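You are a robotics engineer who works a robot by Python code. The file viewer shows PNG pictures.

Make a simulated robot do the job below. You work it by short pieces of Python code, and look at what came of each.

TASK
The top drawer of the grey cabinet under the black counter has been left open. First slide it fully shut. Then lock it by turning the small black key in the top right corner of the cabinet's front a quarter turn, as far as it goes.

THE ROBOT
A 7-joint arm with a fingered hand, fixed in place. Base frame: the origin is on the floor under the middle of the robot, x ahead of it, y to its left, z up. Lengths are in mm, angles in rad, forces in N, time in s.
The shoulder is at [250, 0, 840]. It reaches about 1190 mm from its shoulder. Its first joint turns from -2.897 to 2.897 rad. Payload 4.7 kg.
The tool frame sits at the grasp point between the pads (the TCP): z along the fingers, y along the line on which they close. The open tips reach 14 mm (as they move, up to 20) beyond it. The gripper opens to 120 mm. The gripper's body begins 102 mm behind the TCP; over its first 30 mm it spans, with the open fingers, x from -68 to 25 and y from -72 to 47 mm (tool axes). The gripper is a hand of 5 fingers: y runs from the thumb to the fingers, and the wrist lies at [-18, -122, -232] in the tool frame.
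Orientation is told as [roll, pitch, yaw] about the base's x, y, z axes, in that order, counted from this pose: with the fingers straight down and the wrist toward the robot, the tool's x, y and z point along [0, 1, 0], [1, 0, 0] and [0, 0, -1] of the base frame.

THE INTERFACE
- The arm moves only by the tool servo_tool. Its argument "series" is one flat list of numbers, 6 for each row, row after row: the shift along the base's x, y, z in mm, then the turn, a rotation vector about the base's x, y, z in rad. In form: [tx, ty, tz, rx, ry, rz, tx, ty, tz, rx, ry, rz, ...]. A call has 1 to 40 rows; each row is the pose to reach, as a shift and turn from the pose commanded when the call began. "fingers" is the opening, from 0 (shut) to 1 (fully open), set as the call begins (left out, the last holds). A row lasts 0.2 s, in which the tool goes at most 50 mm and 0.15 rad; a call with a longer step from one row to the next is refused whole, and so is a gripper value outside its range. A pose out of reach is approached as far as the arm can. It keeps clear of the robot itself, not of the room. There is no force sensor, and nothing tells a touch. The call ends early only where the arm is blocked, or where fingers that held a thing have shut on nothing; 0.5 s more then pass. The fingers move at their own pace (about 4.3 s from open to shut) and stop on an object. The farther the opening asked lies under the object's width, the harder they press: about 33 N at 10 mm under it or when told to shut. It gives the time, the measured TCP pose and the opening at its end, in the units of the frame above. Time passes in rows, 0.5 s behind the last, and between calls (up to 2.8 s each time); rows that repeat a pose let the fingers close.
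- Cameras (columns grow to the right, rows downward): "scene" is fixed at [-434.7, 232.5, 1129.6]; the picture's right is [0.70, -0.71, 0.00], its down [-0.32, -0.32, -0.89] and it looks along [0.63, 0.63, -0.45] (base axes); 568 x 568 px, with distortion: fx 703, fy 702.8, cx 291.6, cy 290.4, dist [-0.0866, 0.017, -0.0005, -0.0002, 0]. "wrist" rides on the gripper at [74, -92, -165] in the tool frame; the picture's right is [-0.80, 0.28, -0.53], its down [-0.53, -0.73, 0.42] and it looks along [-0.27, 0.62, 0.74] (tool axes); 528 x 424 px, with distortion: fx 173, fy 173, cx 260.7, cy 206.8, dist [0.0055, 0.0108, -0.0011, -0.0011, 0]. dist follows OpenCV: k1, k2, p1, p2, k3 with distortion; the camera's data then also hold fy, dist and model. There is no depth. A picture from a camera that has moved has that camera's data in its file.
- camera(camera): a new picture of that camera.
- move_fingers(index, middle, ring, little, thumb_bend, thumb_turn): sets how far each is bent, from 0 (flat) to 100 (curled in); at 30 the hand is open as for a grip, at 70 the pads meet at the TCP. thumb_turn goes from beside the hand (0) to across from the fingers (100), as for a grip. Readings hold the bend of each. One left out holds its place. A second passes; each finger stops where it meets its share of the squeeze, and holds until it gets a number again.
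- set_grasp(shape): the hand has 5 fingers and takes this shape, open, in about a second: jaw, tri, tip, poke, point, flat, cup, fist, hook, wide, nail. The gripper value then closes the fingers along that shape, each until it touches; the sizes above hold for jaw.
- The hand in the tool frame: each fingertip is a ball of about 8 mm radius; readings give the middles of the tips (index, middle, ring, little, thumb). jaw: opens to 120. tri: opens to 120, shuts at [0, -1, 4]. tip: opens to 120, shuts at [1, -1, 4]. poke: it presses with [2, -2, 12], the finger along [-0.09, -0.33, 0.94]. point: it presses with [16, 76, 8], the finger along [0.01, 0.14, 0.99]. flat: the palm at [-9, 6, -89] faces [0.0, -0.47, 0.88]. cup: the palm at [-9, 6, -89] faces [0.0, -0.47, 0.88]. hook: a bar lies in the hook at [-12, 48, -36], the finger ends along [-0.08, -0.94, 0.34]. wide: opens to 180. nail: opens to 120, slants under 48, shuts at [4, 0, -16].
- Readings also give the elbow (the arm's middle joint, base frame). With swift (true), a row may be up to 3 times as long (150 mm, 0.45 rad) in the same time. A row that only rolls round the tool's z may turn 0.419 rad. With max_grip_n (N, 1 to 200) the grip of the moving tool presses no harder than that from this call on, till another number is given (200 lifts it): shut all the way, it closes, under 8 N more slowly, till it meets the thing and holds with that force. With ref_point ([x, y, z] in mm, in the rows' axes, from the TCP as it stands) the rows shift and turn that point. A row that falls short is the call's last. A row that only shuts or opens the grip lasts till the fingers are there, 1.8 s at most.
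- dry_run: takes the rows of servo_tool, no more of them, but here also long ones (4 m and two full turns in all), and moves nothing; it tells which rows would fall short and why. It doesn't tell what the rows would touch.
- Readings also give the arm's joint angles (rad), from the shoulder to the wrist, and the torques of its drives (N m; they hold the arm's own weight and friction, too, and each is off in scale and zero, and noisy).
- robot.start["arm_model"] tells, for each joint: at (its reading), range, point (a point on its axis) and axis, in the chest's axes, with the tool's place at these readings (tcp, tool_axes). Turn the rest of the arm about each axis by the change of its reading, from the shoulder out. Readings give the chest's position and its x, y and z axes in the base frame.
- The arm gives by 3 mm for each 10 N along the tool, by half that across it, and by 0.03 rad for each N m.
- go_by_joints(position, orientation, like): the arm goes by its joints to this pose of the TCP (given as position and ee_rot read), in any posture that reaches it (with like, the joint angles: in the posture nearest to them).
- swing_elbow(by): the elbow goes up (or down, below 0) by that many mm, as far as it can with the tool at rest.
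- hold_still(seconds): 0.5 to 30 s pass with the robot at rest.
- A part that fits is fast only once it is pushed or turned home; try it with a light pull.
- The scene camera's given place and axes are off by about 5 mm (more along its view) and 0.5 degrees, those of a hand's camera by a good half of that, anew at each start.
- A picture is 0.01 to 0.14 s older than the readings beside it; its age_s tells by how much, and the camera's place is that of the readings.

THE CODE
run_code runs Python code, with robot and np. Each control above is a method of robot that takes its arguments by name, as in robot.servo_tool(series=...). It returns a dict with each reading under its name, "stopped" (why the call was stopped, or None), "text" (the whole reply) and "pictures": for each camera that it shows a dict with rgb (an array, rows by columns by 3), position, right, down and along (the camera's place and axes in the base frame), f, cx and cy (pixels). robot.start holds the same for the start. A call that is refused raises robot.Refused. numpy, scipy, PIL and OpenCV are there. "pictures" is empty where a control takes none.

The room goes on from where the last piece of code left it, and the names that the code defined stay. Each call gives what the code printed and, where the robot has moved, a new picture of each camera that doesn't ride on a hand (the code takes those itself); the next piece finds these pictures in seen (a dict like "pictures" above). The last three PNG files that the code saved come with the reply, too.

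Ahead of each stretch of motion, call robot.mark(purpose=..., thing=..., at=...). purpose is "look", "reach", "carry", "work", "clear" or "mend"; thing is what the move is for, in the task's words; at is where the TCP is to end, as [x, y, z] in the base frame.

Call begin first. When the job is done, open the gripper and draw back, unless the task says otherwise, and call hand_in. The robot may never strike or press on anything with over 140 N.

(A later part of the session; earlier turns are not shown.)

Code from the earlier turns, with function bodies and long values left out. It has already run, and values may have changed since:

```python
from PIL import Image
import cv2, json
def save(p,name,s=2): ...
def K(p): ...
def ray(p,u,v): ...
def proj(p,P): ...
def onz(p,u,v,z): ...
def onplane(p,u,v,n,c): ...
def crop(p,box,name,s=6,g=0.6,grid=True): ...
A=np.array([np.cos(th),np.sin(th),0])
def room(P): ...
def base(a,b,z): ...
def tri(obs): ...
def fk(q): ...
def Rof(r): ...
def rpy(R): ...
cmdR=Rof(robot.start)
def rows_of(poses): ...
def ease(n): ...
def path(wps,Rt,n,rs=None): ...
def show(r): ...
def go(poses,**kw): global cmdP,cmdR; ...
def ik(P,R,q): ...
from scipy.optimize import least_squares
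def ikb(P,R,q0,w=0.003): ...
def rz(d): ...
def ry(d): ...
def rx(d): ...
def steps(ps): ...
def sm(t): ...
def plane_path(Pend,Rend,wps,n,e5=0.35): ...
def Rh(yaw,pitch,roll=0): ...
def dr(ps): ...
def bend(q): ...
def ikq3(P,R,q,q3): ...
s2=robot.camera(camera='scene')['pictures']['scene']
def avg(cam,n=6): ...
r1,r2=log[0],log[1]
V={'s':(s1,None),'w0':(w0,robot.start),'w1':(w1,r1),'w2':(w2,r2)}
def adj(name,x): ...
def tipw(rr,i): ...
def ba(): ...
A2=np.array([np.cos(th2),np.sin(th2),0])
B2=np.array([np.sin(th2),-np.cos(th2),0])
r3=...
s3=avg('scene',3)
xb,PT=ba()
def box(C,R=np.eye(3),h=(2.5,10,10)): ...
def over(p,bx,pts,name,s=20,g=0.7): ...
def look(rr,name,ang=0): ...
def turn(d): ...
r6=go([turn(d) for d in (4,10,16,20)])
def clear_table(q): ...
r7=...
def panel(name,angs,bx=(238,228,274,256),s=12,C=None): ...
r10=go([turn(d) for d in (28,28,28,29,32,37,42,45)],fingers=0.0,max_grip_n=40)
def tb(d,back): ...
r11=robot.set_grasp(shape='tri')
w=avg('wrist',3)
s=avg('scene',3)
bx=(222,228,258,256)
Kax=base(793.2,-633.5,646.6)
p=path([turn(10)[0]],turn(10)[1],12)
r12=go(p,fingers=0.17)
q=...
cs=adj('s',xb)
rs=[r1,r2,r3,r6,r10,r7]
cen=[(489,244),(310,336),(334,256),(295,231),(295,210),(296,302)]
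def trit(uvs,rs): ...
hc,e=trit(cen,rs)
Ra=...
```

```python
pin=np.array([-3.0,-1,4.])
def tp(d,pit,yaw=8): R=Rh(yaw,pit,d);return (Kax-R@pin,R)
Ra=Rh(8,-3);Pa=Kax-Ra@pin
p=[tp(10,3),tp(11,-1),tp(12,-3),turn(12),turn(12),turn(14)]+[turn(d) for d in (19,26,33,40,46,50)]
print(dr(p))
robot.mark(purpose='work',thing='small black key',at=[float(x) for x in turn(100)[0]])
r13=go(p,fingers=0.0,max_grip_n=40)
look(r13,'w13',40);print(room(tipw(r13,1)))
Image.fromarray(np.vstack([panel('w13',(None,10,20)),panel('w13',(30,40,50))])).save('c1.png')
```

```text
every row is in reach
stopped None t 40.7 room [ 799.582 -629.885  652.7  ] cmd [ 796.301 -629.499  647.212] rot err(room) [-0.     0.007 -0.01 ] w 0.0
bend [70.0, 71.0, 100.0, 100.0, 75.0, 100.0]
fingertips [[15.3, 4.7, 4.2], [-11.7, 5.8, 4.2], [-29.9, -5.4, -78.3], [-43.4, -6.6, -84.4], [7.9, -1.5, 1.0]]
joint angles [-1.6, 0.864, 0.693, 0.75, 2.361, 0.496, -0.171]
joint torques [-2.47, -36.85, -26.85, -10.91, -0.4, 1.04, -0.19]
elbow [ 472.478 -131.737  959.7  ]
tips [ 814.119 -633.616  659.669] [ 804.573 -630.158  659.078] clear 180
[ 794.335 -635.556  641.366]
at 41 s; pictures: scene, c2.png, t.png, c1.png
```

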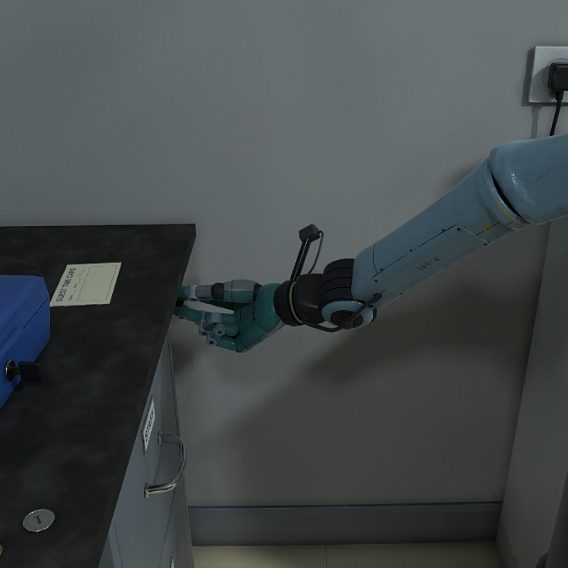

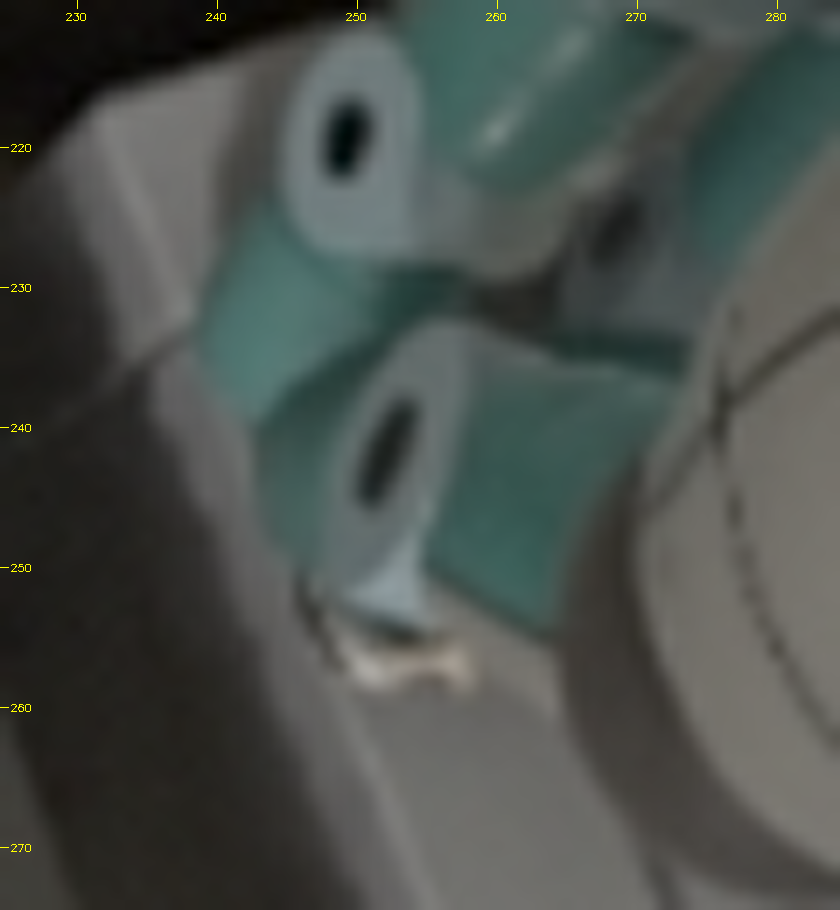

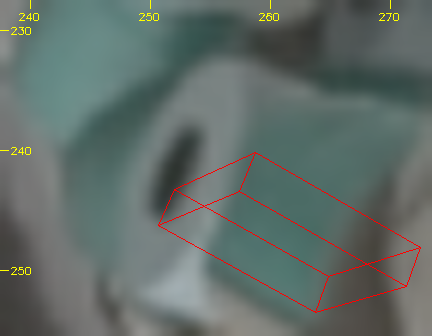

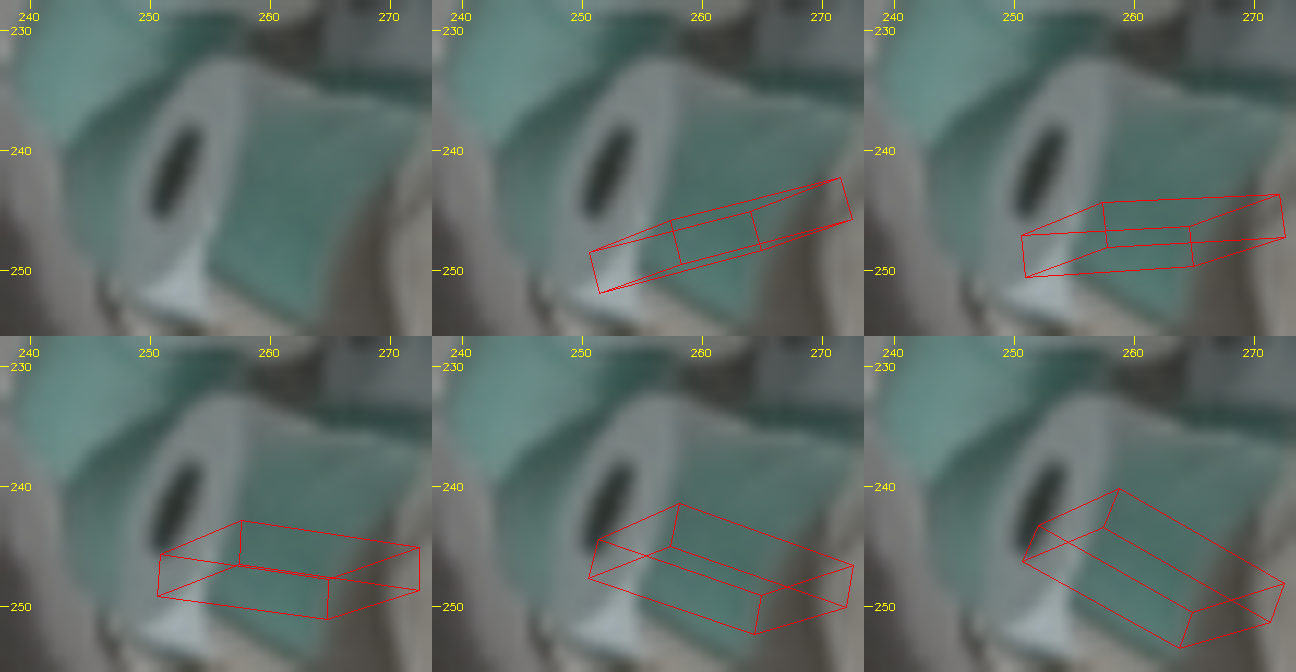

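```python
s=avg('scene',4);crop(s,(160,275,210,325),'s1.png',18,0.5)
print(proj(cs,[tipw(r13,i) for i in (0,1,4)]))
```

```text
[[176.777 288.212]
 [174.764 305.102]
 [178.307 291.383]]
at 41 s; pictures: s1.png
```

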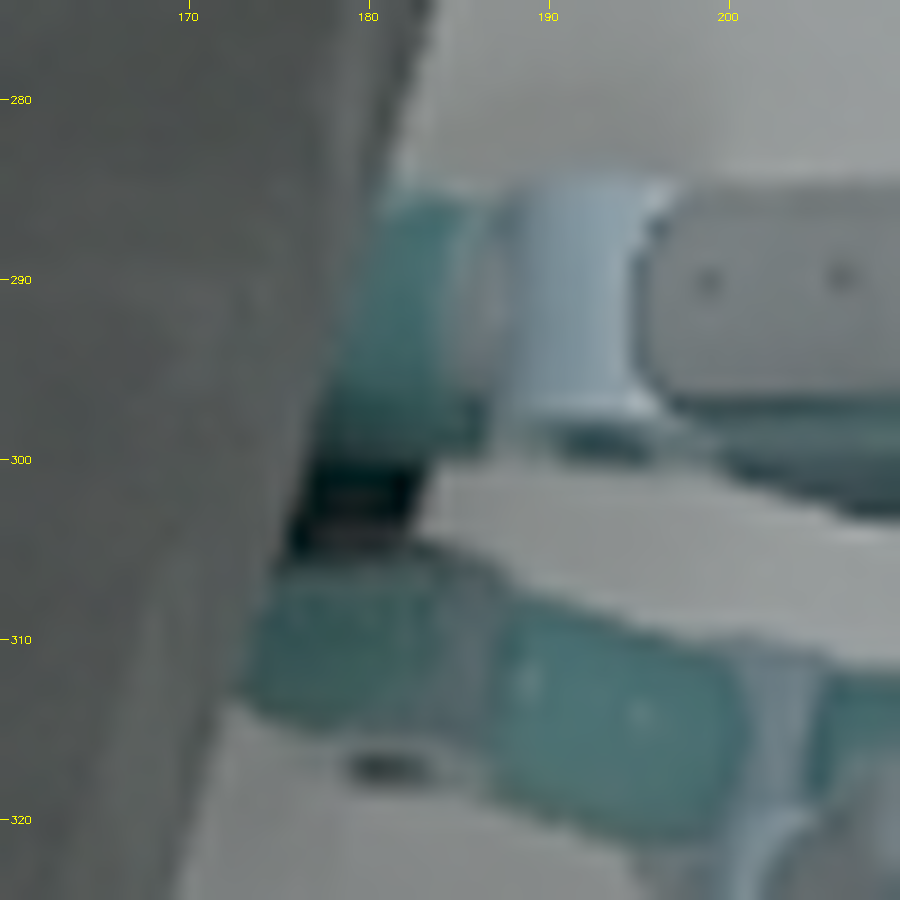

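```python
V['sa']=(avg('scene',8),None);V['sb']=(s3,None)
bx=(168,290,192,314)
Image.fromarray(np.vstack([panel('sb',(None,0,0),bx,18),panel('sa',(None,60,70),bx,18),panel('sa',(80,90,100),bx,18)])).save('c1.png')
print(V['sa'][0]['rgb'][297:310,177:182].mean(1).round())
print(V['sb'][0]['rgb'][292:312,179:182].mean((1,2)).round())
```

```text
[[10. 23. 23.]
 [ 8. 19. 19.]
 [ 7. 16. 16.]
 [ 4. 10. 10.]
 [ 0.  3.  4.]
 [ 1.  3.  4.]
 [ 1.  3.  3.]
 [ 5.  6.  7.]
 [ 5.  8.  9.]
 [11. 19. 19.]
 [17. 30. 30.]
 [14. 30. 29.]
 [13. 30. 29.]]
[77. 80. 81. 67. 21. 19. 15. 15. 15. 16. 15. 16. 16. 16. 16. 16. 12. 44.
 40. 39.]
at 41 s; pictures: t.png, c1.png
```

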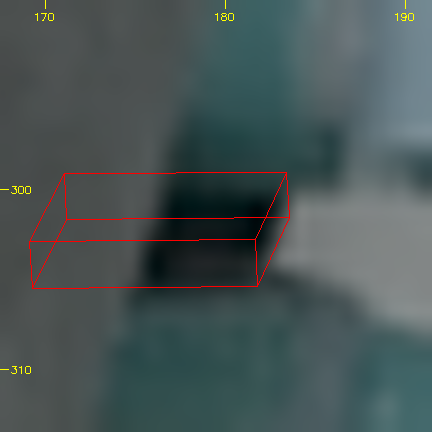

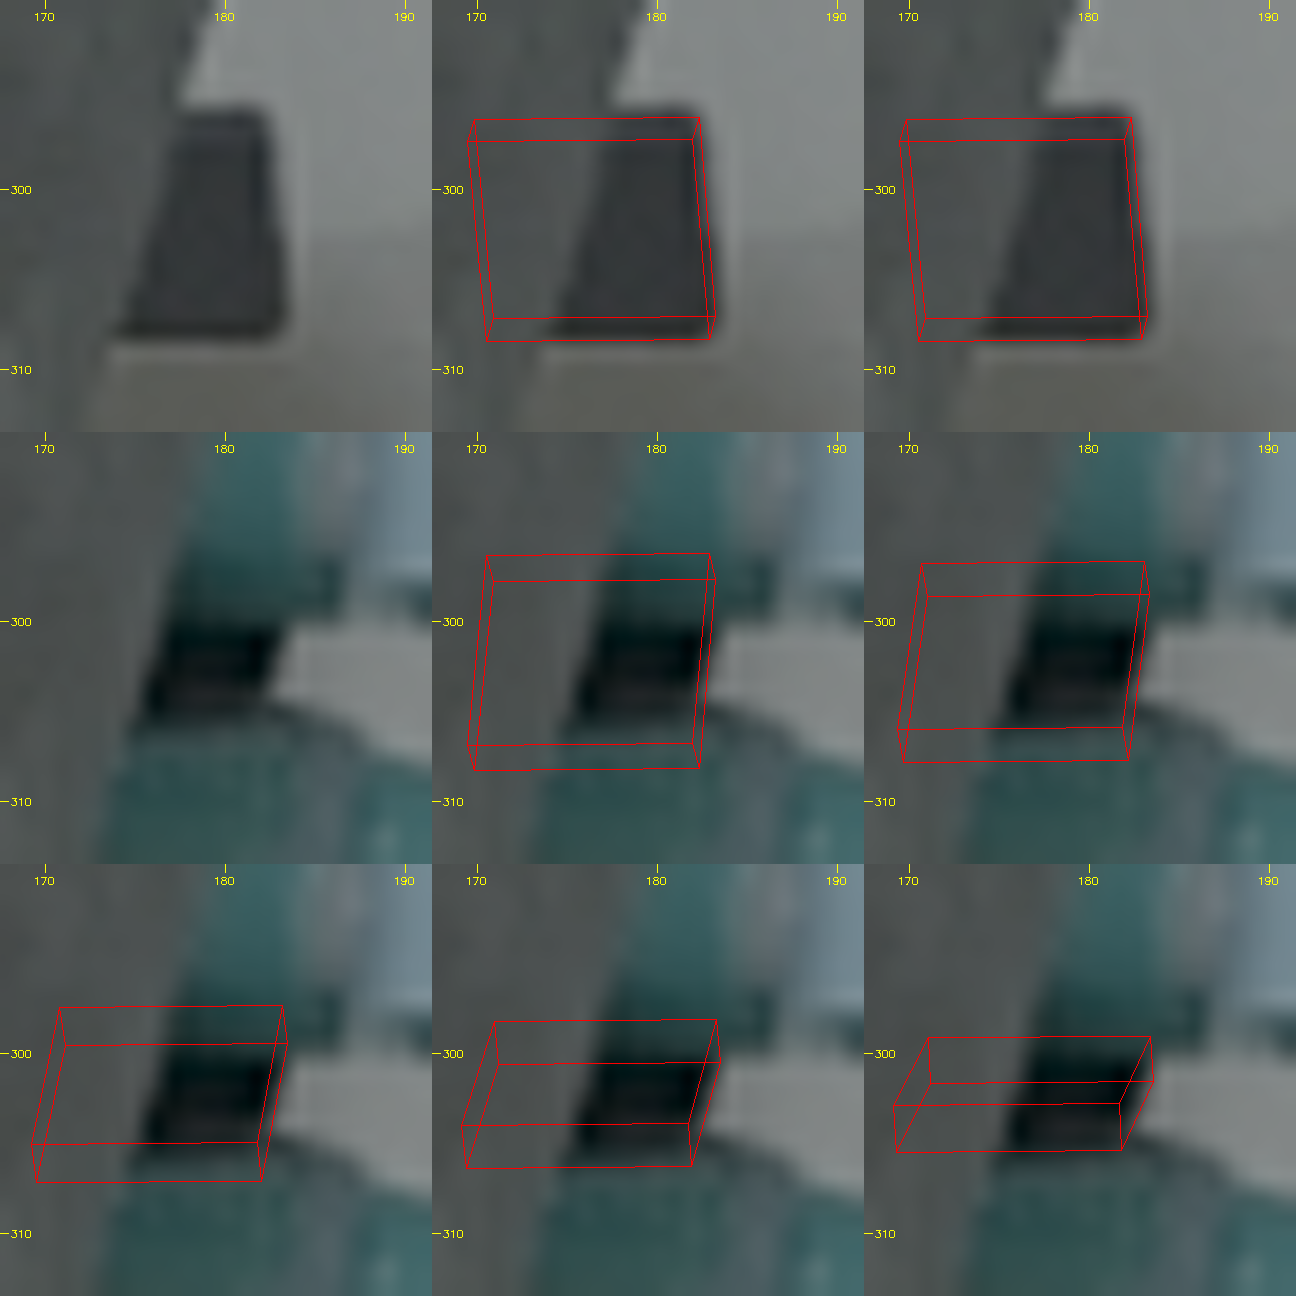

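```python
P,R=turn(50);xs=R[:,0]
p=[(P+3*xs,R),(P+5*xs,R),(P+5*xs+1*B2,R),(P+5*xs+3*B2,R),(P+5*xs+6*B2,R)]
robot.mark(purpose='clear',thing='small black key',at=[float(x) for x in P+5*xs+130*B2])
r14=go(p,fingers=0.4)
look(r14,'w14',90);print(room(tipw(r14,1)))
V['sa']=(avg('scene',8),None)
b2=(236,228,276,264)
Image.fromarray(np.vstack([panel('w14',(None,80),b2,14),panel('w14',(90,100),b2,14)])).save('c1.png')
Image.fromarray(np.vstack([panel('sa',(None,80,90),bx,18)])).save('c2.png')
```

```text
stopped None t 42.4 room [ 799.4   -622.107  651.1  ] cmd [ 800.072 -623.204  650.422] rot err(room) [-0.002 -0.003 -0.002] w 46.7
bend [54.0, 54.0, 95.0, 96.0, 55.0, 100.0]
fingertips [[10.8, 32.2, 4.4], [-10.2, 32.1, 4.7], [-30.4, -8.2, -65.8], [-43.6, -10.9, -74.6], [-0.2, -32.6, 2.6]]
joint angles [-1.59, 0.855, 0.696, 0.766, 2.342, 0.51, -0.157]
joint torques [-0.87, -42.65, -33.92, -18.07, 0.47, 1.52, -0.1]
elbow [ 474.866 -128.754  961.6  ]
tips [ 828.159 -630.035  634.281] [ 778.234 -620.423  675.974] clear 180
[ 811.994 -631.569  620.96 ]
at 42 s; pictures: scene, c1.png, t.png, c2.png
```

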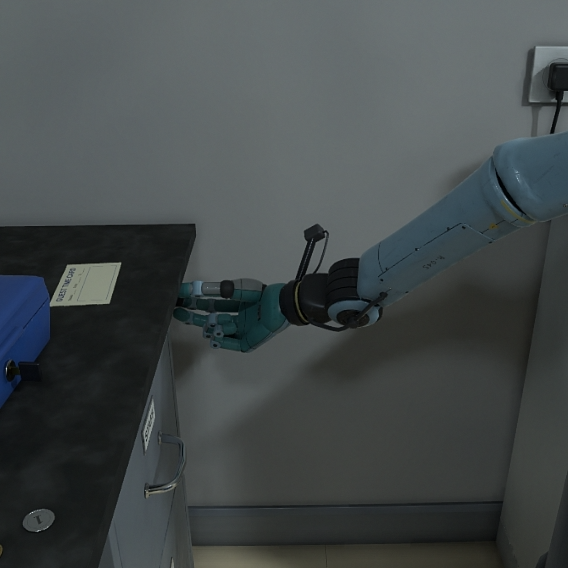

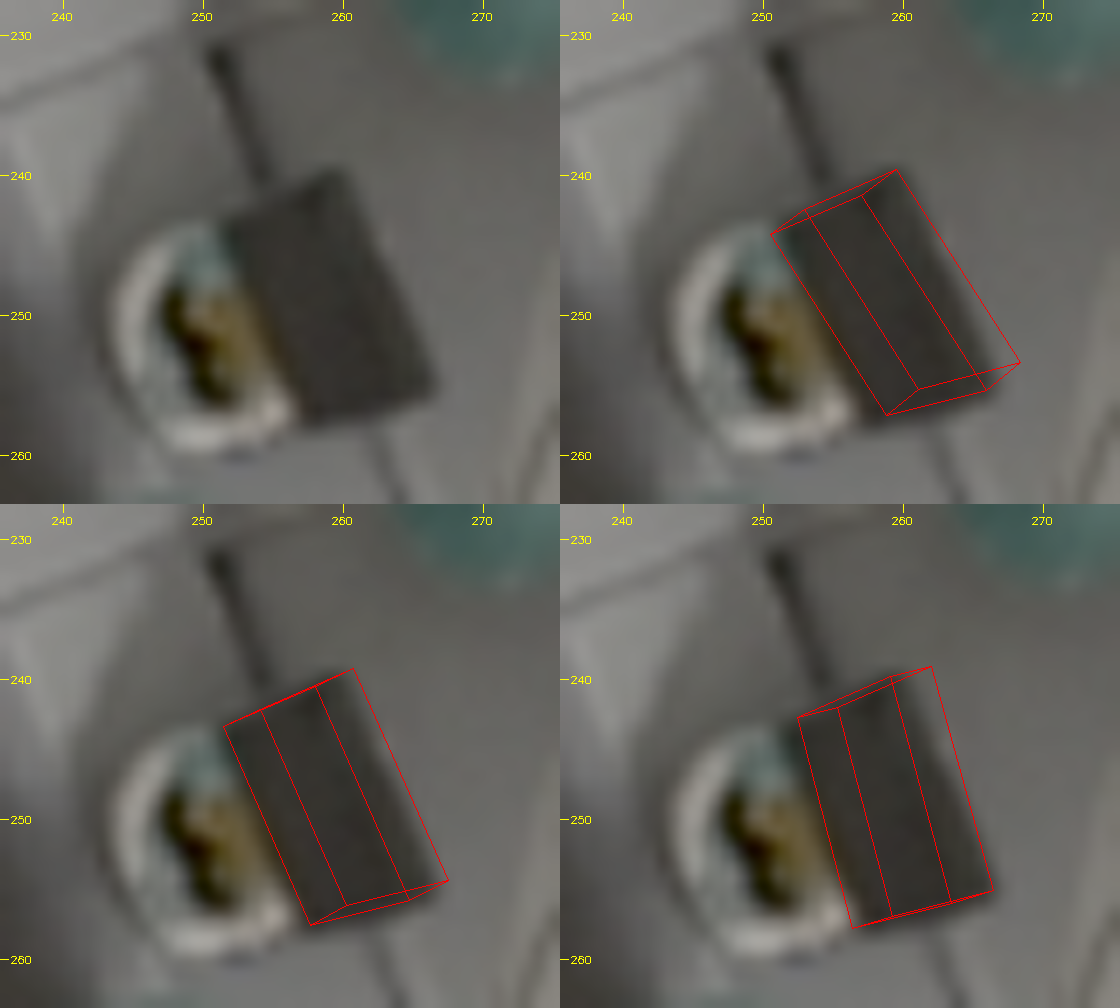

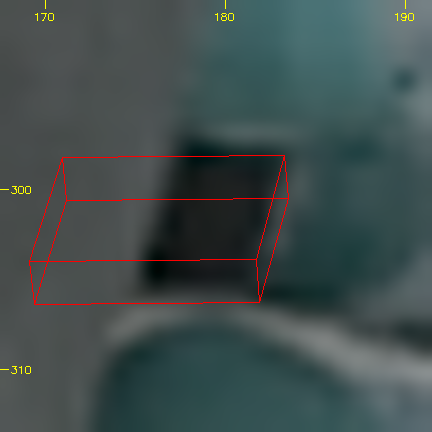

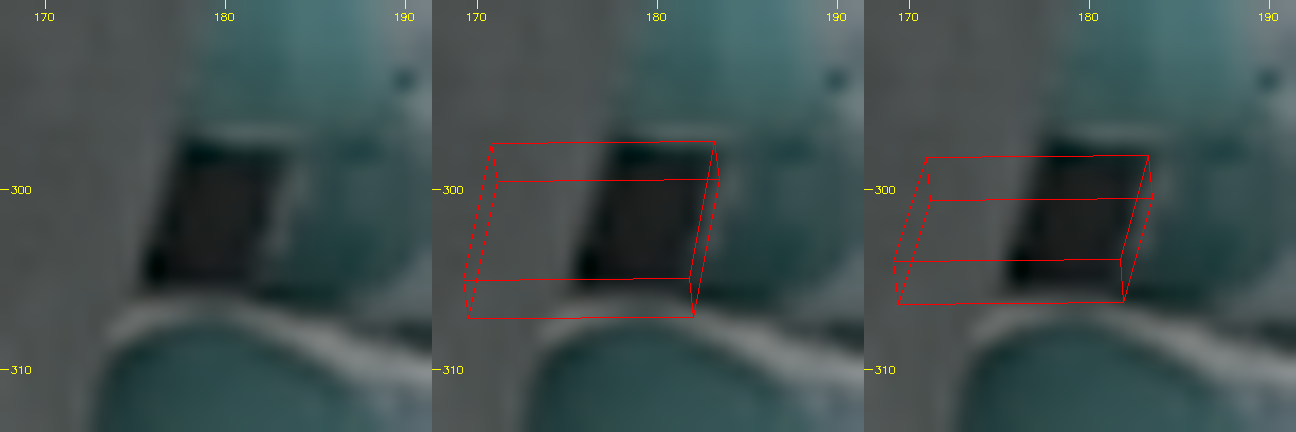

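```python
from scipy.ndimage import map_coordinates
w=avg('wrist',10);V['w14']=(w,r14);c=adj('w14',xb);g=w['rgb'].mean(2)
pts=[]
for y in range(242,254):
    xs_=np.arange(-3,3,0.05)+260+(y-239.5)*0.45
    v=map_coordinates(g,[np.full_like(xs_,y),xs_],order=3);mid=(v[:15].mean()+v[-15:].mean())/2
    pts.append((xs_[np.argmin(abs(v-mid))],y))
def ang(pts,bb):
    X=np.array([onplane(c,u,v,B2,B2@base(793,bb,646)) for u,v in pts]);k=np.polyfit(X@A2,X[:,2],1)[0];return 90-np.degrees(np.arctan(k))
print('bow edge',ang(pts,-623.5))
pts=[]
for y in list(range(234,240))+list(range(260,268)):
    xs_=np.arange(-2.5,2.5,0.05)+251+(y-232)*0.41
    v=map_coordinates(g,[np.full_like(xs_,y),xs_],order=3);pts.append((xs_[np.argmin(v)],y))
print('drawer gap',ang(pts,-656))
```

```text
bow edge 89.1165038052578
drawer gap 90.05982215159558
at 42 s; pictures: none, as the robot has not moved
```

```python
R=cmdR.copy()
p=[(base(*x),R) for x in [(799,-613,647),(797,-596,645),(793,-574,645),(787,-551,648),(781,-530,652),(776,-514,656),(773,-504,659),(772,-500,660)]]
q=np.array(r14['joint angles']);cl=[]
for P,_ in p: q,e=ikb(P,R,q);cl.append(clear_table(q))
print(cl,dr(p))
if min(cl)>110:
    robot.mark(purpose='clear',thing='small black key',at=[float(x) for x in p[-1][0]])
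    r15=go(p,fingers=1.0)
    w=avg('wrist',3);s=avg('scene',3)
    crop(w,(120,130,400,424),'w1.png',3,0.8);crop(s,(80,270,320,568),'s1.png',3,0.6)
    print('handle',room(onplane(s,145,490,A,560)),cv2.phaseCorrelate(s2['rgb'][465:505,138:186].mean(2),s['rgb'][465:505,138:186].mean(2)))
```

```text
[178, 177, 175, 169, 159, 152, 146, 144] every row is in reach
stopped None t 44.5 room [ 771.108 -499.147  662.4  ] cmd [ 772. -500.  660.] rot err(room) [-0.002 -0.003 -0.004] w 117.4
bend [30.0, 30.0, 95.0, 96.0, 25.0, 97.0]
fingertips [[10.1, 66.3, 3.7], [-9.7, 67.8, 4.5], [-30.4, -8.2, -65.8], [-43.6, -10.9, -74.6], [0.3, -69.0, 3.1]]
joint angles [-1.492, 0.55, 0.925, 1.014, 2.381, 0.679, -0.291]
joint torques [-0.98, -36.87, -32.17, -15.49, 0.45, 1.64, -0.04]
elbow [ 459.893  -64.556 1028.4  ]
handle [ 560.    -658.184  482.614] ((-0.016870145479863652, -0.006974145559134115), 0.8688942599368163)
at 45 s; pictures: scene, w1.png, s1.png
```

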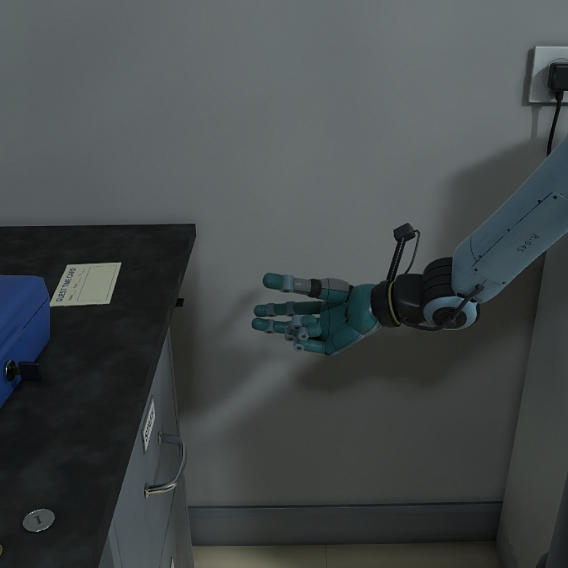

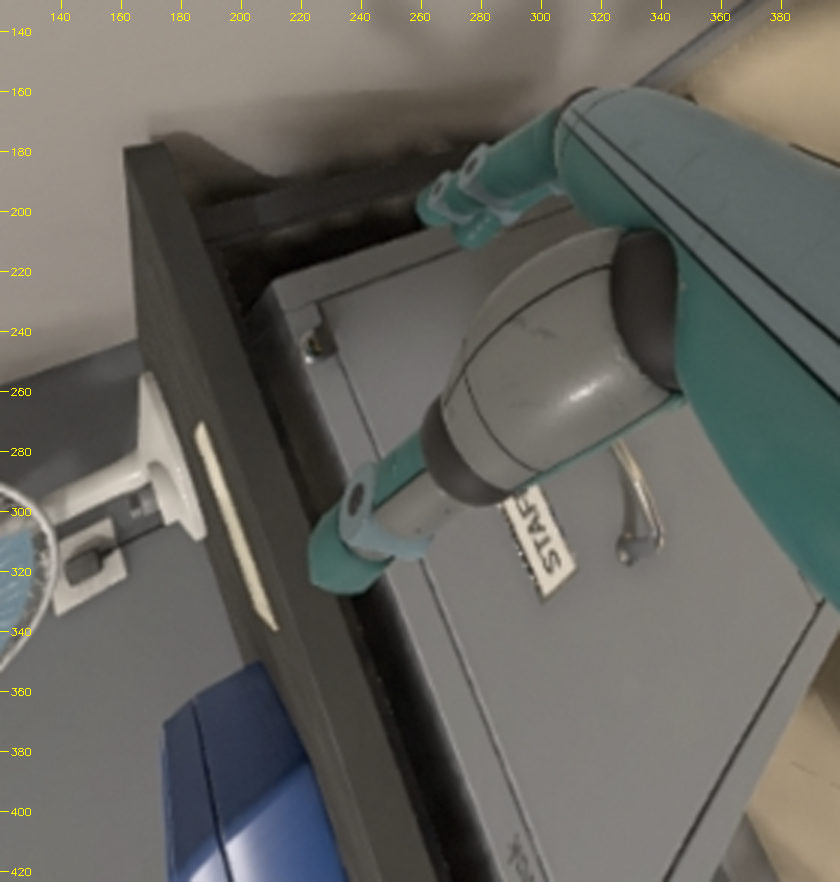

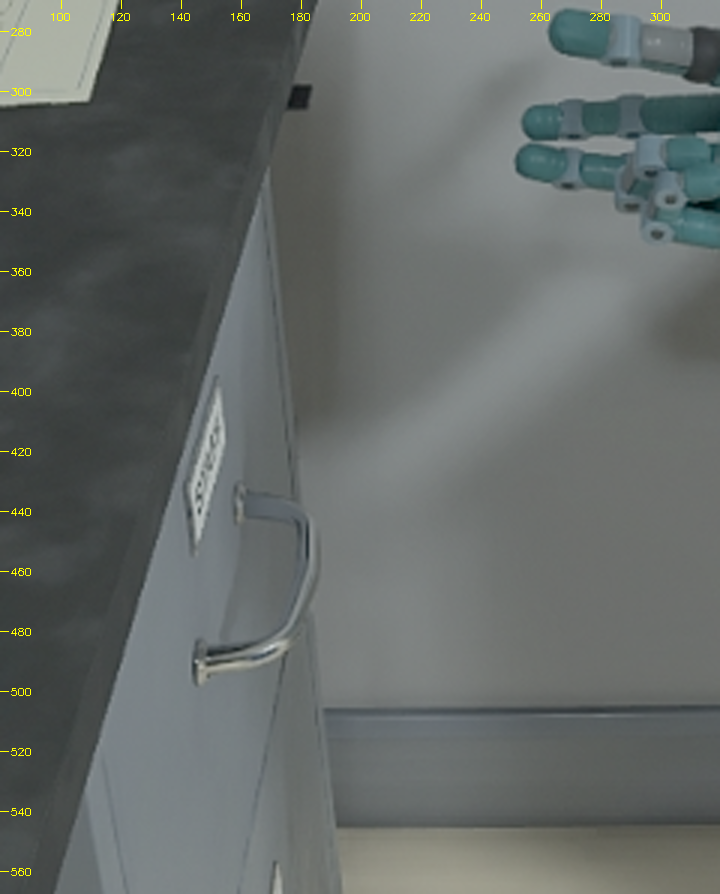

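Request:
hand_in()

```text
Handed in.
```

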